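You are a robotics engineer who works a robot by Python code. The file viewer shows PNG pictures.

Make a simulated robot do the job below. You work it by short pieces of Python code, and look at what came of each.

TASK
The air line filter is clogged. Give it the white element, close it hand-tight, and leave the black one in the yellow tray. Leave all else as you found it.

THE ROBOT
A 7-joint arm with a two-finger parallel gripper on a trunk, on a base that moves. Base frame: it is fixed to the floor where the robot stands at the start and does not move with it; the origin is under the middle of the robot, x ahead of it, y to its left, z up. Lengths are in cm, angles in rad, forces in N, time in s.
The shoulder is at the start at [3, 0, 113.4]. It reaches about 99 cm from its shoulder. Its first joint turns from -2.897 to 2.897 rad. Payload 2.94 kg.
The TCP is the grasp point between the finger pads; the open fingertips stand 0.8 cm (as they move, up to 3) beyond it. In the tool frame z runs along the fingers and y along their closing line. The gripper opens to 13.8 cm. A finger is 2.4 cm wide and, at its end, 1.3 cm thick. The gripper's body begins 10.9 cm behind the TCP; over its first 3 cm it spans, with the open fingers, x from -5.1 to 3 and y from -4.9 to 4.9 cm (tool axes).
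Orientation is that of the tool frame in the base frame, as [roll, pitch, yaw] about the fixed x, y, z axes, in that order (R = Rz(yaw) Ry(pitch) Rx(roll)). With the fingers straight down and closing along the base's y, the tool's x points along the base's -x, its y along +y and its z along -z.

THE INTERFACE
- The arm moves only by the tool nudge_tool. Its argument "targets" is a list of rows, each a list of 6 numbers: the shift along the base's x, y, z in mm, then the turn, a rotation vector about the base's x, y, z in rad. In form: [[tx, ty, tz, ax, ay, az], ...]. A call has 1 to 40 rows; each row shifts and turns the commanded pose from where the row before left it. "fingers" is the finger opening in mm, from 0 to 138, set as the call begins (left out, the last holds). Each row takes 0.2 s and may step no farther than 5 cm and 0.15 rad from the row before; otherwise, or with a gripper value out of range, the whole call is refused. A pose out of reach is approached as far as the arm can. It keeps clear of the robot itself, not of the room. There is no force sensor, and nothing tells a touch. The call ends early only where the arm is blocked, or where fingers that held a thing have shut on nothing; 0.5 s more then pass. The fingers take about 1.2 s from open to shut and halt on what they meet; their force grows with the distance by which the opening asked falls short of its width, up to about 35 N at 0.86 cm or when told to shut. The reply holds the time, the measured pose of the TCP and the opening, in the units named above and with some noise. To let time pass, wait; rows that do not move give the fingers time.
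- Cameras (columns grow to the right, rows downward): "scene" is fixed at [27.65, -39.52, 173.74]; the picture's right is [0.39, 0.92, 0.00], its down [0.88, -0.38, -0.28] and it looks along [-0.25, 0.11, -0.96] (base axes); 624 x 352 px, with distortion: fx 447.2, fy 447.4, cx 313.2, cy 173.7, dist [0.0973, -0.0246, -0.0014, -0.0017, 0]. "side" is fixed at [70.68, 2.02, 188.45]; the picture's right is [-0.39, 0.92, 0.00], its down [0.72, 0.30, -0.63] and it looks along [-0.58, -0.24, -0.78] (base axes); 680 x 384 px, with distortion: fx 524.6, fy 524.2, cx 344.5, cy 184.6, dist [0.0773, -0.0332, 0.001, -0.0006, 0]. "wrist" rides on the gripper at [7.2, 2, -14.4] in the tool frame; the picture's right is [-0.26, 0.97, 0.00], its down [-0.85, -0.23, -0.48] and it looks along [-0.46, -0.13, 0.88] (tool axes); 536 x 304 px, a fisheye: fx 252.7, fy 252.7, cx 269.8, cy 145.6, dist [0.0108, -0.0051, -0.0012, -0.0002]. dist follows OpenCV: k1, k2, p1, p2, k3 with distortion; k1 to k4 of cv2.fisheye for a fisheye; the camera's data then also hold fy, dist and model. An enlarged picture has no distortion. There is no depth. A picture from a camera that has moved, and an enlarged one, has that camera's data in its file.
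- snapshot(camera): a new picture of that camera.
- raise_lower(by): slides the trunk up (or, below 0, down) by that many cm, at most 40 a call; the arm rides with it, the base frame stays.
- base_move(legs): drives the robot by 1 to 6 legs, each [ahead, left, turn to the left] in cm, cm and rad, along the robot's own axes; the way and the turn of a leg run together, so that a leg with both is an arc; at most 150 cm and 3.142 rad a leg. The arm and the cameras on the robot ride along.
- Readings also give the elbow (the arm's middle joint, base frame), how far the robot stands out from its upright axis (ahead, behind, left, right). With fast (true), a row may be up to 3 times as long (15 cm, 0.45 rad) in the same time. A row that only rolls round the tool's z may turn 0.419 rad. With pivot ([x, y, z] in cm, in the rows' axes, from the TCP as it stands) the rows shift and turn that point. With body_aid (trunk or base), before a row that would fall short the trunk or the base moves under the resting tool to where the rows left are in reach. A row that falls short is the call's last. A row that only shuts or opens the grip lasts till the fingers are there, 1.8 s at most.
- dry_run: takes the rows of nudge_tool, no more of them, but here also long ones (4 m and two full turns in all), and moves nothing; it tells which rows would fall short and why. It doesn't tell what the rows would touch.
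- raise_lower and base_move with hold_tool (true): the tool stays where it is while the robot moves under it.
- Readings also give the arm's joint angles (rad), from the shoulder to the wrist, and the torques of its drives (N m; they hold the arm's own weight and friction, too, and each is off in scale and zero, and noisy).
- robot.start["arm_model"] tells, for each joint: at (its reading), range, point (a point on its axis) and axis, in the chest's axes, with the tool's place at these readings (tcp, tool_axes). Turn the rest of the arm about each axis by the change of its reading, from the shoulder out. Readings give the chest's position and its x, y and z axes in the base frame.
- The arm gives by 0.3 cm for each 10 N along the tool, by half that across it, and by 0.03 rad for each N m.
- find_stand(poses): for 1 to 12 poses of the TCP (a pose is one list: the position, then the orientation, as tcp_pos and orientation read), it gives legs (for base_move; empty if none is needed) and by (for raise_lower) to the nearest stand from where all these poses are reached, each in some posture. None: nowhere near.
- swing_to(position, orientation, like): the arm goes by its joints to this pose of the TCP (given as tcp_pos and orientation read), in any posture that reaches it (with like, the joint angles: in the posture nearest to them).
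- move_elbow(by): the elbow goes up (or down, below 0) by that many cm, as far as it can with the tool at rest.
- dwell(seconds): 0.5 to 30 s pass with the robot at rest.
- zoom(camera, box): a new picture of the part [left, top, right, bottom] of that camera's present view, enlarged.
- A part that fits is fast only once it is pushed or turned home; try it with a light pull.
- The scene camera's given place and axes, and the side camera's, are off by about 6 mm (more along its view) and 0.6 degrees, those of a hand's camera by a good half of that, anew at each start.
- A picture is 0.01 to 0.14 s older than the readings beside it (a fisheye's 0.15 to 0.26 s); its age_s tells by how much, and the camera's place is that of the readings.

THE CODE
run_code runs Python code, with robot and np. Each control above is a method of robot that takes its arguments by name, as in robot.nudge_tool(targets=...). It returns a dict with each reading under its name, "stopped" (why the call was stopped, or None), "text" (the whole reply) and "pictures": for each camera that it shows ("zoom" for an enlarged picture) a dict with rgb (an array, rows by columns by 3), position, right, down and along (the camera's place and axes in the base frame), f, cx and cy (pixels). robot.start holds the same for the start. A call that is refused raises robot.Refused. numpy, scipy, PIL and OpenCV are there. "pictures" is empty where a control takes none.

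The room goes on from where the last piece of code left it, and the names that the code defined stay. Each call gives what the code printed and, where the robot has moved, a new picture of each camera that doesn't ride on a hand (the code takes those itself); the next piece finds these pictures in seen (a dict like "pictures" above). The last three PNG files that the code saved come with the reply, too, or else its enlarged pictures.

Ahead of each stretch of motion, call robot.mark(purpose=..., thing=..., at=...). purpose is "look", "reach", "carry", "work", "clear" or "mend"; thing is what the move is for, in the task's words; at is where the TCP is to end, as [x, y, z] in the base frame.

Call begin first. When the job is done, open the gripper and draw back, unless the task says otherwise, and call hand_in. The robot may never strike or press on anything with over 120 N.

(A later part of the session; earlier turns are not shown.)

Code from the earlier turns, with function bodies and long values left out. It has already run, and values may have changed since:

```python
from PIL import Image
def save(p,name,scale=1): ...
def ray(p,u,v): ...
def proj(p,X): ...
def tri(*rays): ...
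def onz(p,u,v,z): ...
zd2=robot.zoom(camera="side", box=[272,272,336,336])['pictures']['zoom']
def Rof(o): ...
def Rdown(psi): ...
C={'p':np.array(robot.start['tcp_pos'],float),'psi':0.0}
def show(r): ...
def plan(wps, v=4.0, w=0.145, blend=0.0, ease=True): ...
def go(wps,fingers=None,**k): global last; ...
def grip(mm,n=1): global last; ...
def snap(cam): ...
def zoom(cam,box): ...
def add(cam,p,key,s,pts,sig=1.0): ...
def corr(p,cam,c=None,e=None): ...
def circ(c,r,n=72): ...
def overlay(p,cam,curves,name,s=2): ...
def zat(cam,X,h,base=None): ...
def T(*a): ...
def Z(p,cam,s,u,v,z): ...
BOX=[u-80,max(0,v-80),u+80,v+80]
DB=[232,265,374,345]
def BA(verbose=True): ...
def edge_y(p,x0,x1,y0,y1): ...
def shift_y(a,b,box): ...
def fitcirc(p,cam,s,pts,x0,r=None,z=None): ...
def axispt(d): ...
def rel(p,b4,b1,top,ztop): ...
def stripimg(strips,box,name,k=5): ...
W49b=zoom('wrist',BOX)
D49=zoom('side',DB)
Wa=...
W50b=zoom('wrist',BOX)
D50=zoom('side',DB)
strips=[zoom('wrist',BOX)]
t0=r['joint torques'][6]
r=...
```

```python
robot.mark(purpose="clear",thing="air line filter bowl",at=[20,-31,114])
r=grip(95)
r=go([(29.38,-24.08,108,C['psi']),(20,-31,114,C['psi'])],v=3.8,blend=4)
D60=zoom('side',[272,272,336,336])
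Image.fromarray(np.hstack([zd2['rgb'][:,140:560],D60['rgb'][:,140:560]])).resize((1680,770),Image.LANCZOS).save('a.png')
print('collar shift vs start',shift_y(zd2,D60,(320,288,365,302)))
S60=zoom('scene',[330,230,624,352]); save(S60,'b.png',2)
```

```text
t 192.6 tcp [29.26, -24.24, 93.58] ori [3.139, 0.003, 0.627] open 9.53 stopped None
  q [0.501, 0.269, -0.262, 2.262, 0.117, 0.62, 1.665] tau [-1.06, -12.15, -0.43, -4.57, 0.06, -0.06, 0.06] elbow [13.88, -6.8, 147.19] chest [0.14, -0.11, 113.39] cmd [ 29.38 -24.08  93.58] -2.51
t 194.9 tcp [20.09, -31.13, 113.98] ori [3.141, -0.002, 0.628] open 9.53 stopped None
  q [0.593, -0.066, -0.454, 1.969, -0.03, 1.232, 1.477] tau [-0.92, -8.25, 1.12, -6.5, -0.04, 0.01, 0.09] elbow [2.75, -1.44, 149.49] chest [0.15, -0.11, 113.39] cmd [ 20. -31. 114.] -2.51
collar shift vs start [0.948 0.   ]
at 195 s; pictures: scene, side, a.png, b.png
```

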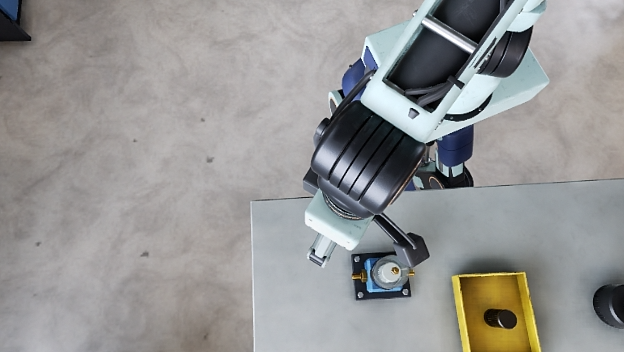

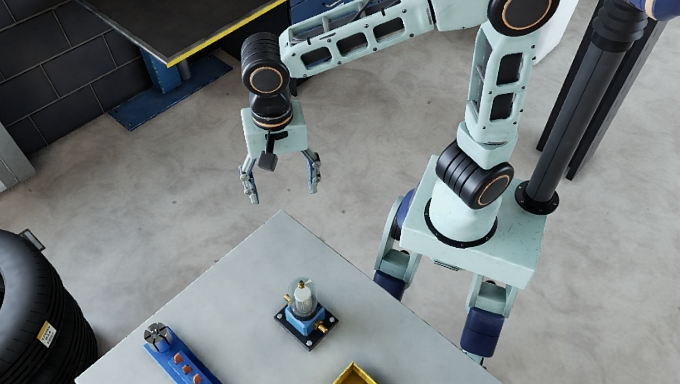

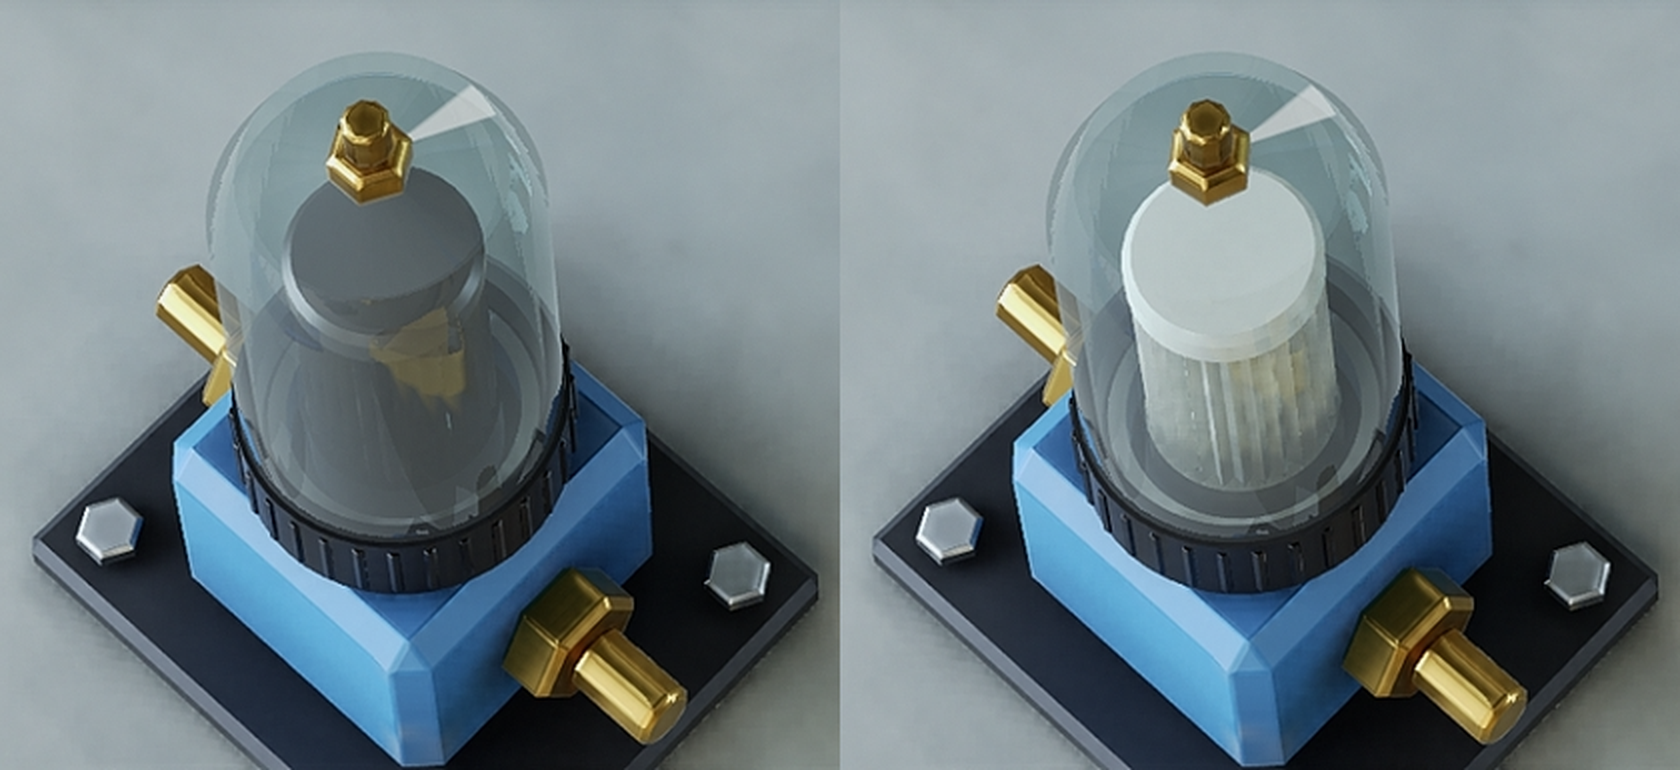

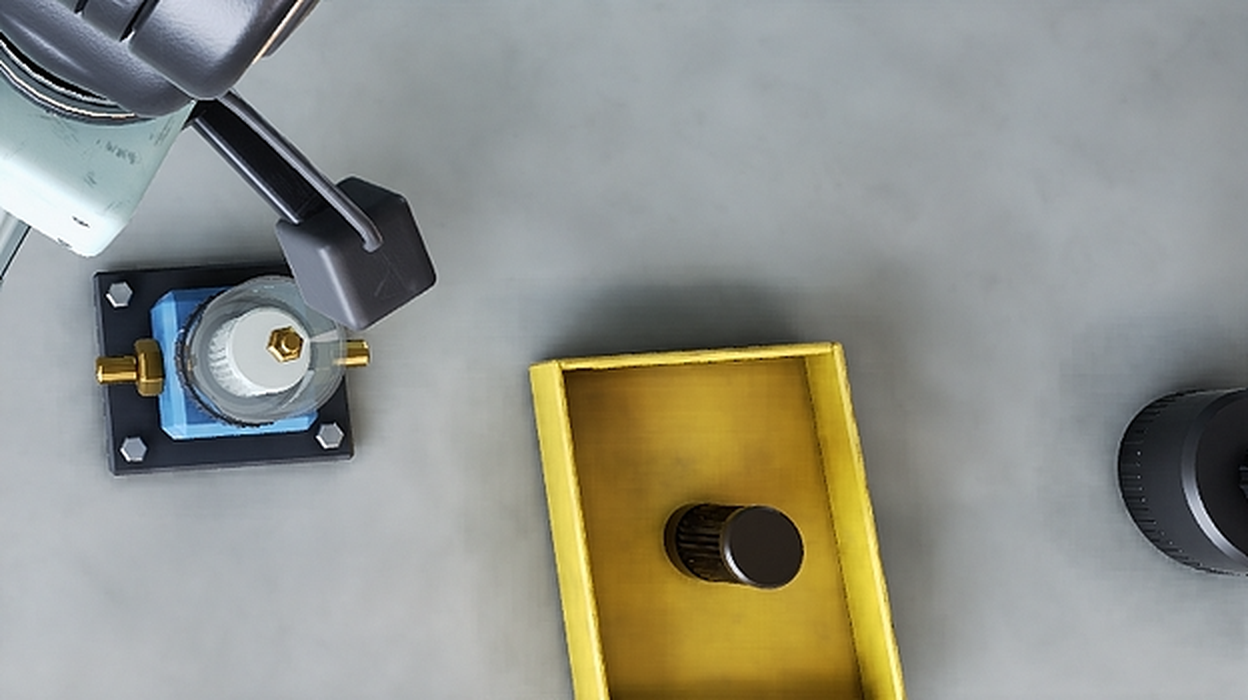

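Request:
hand_in()

```text
Handed in.
```

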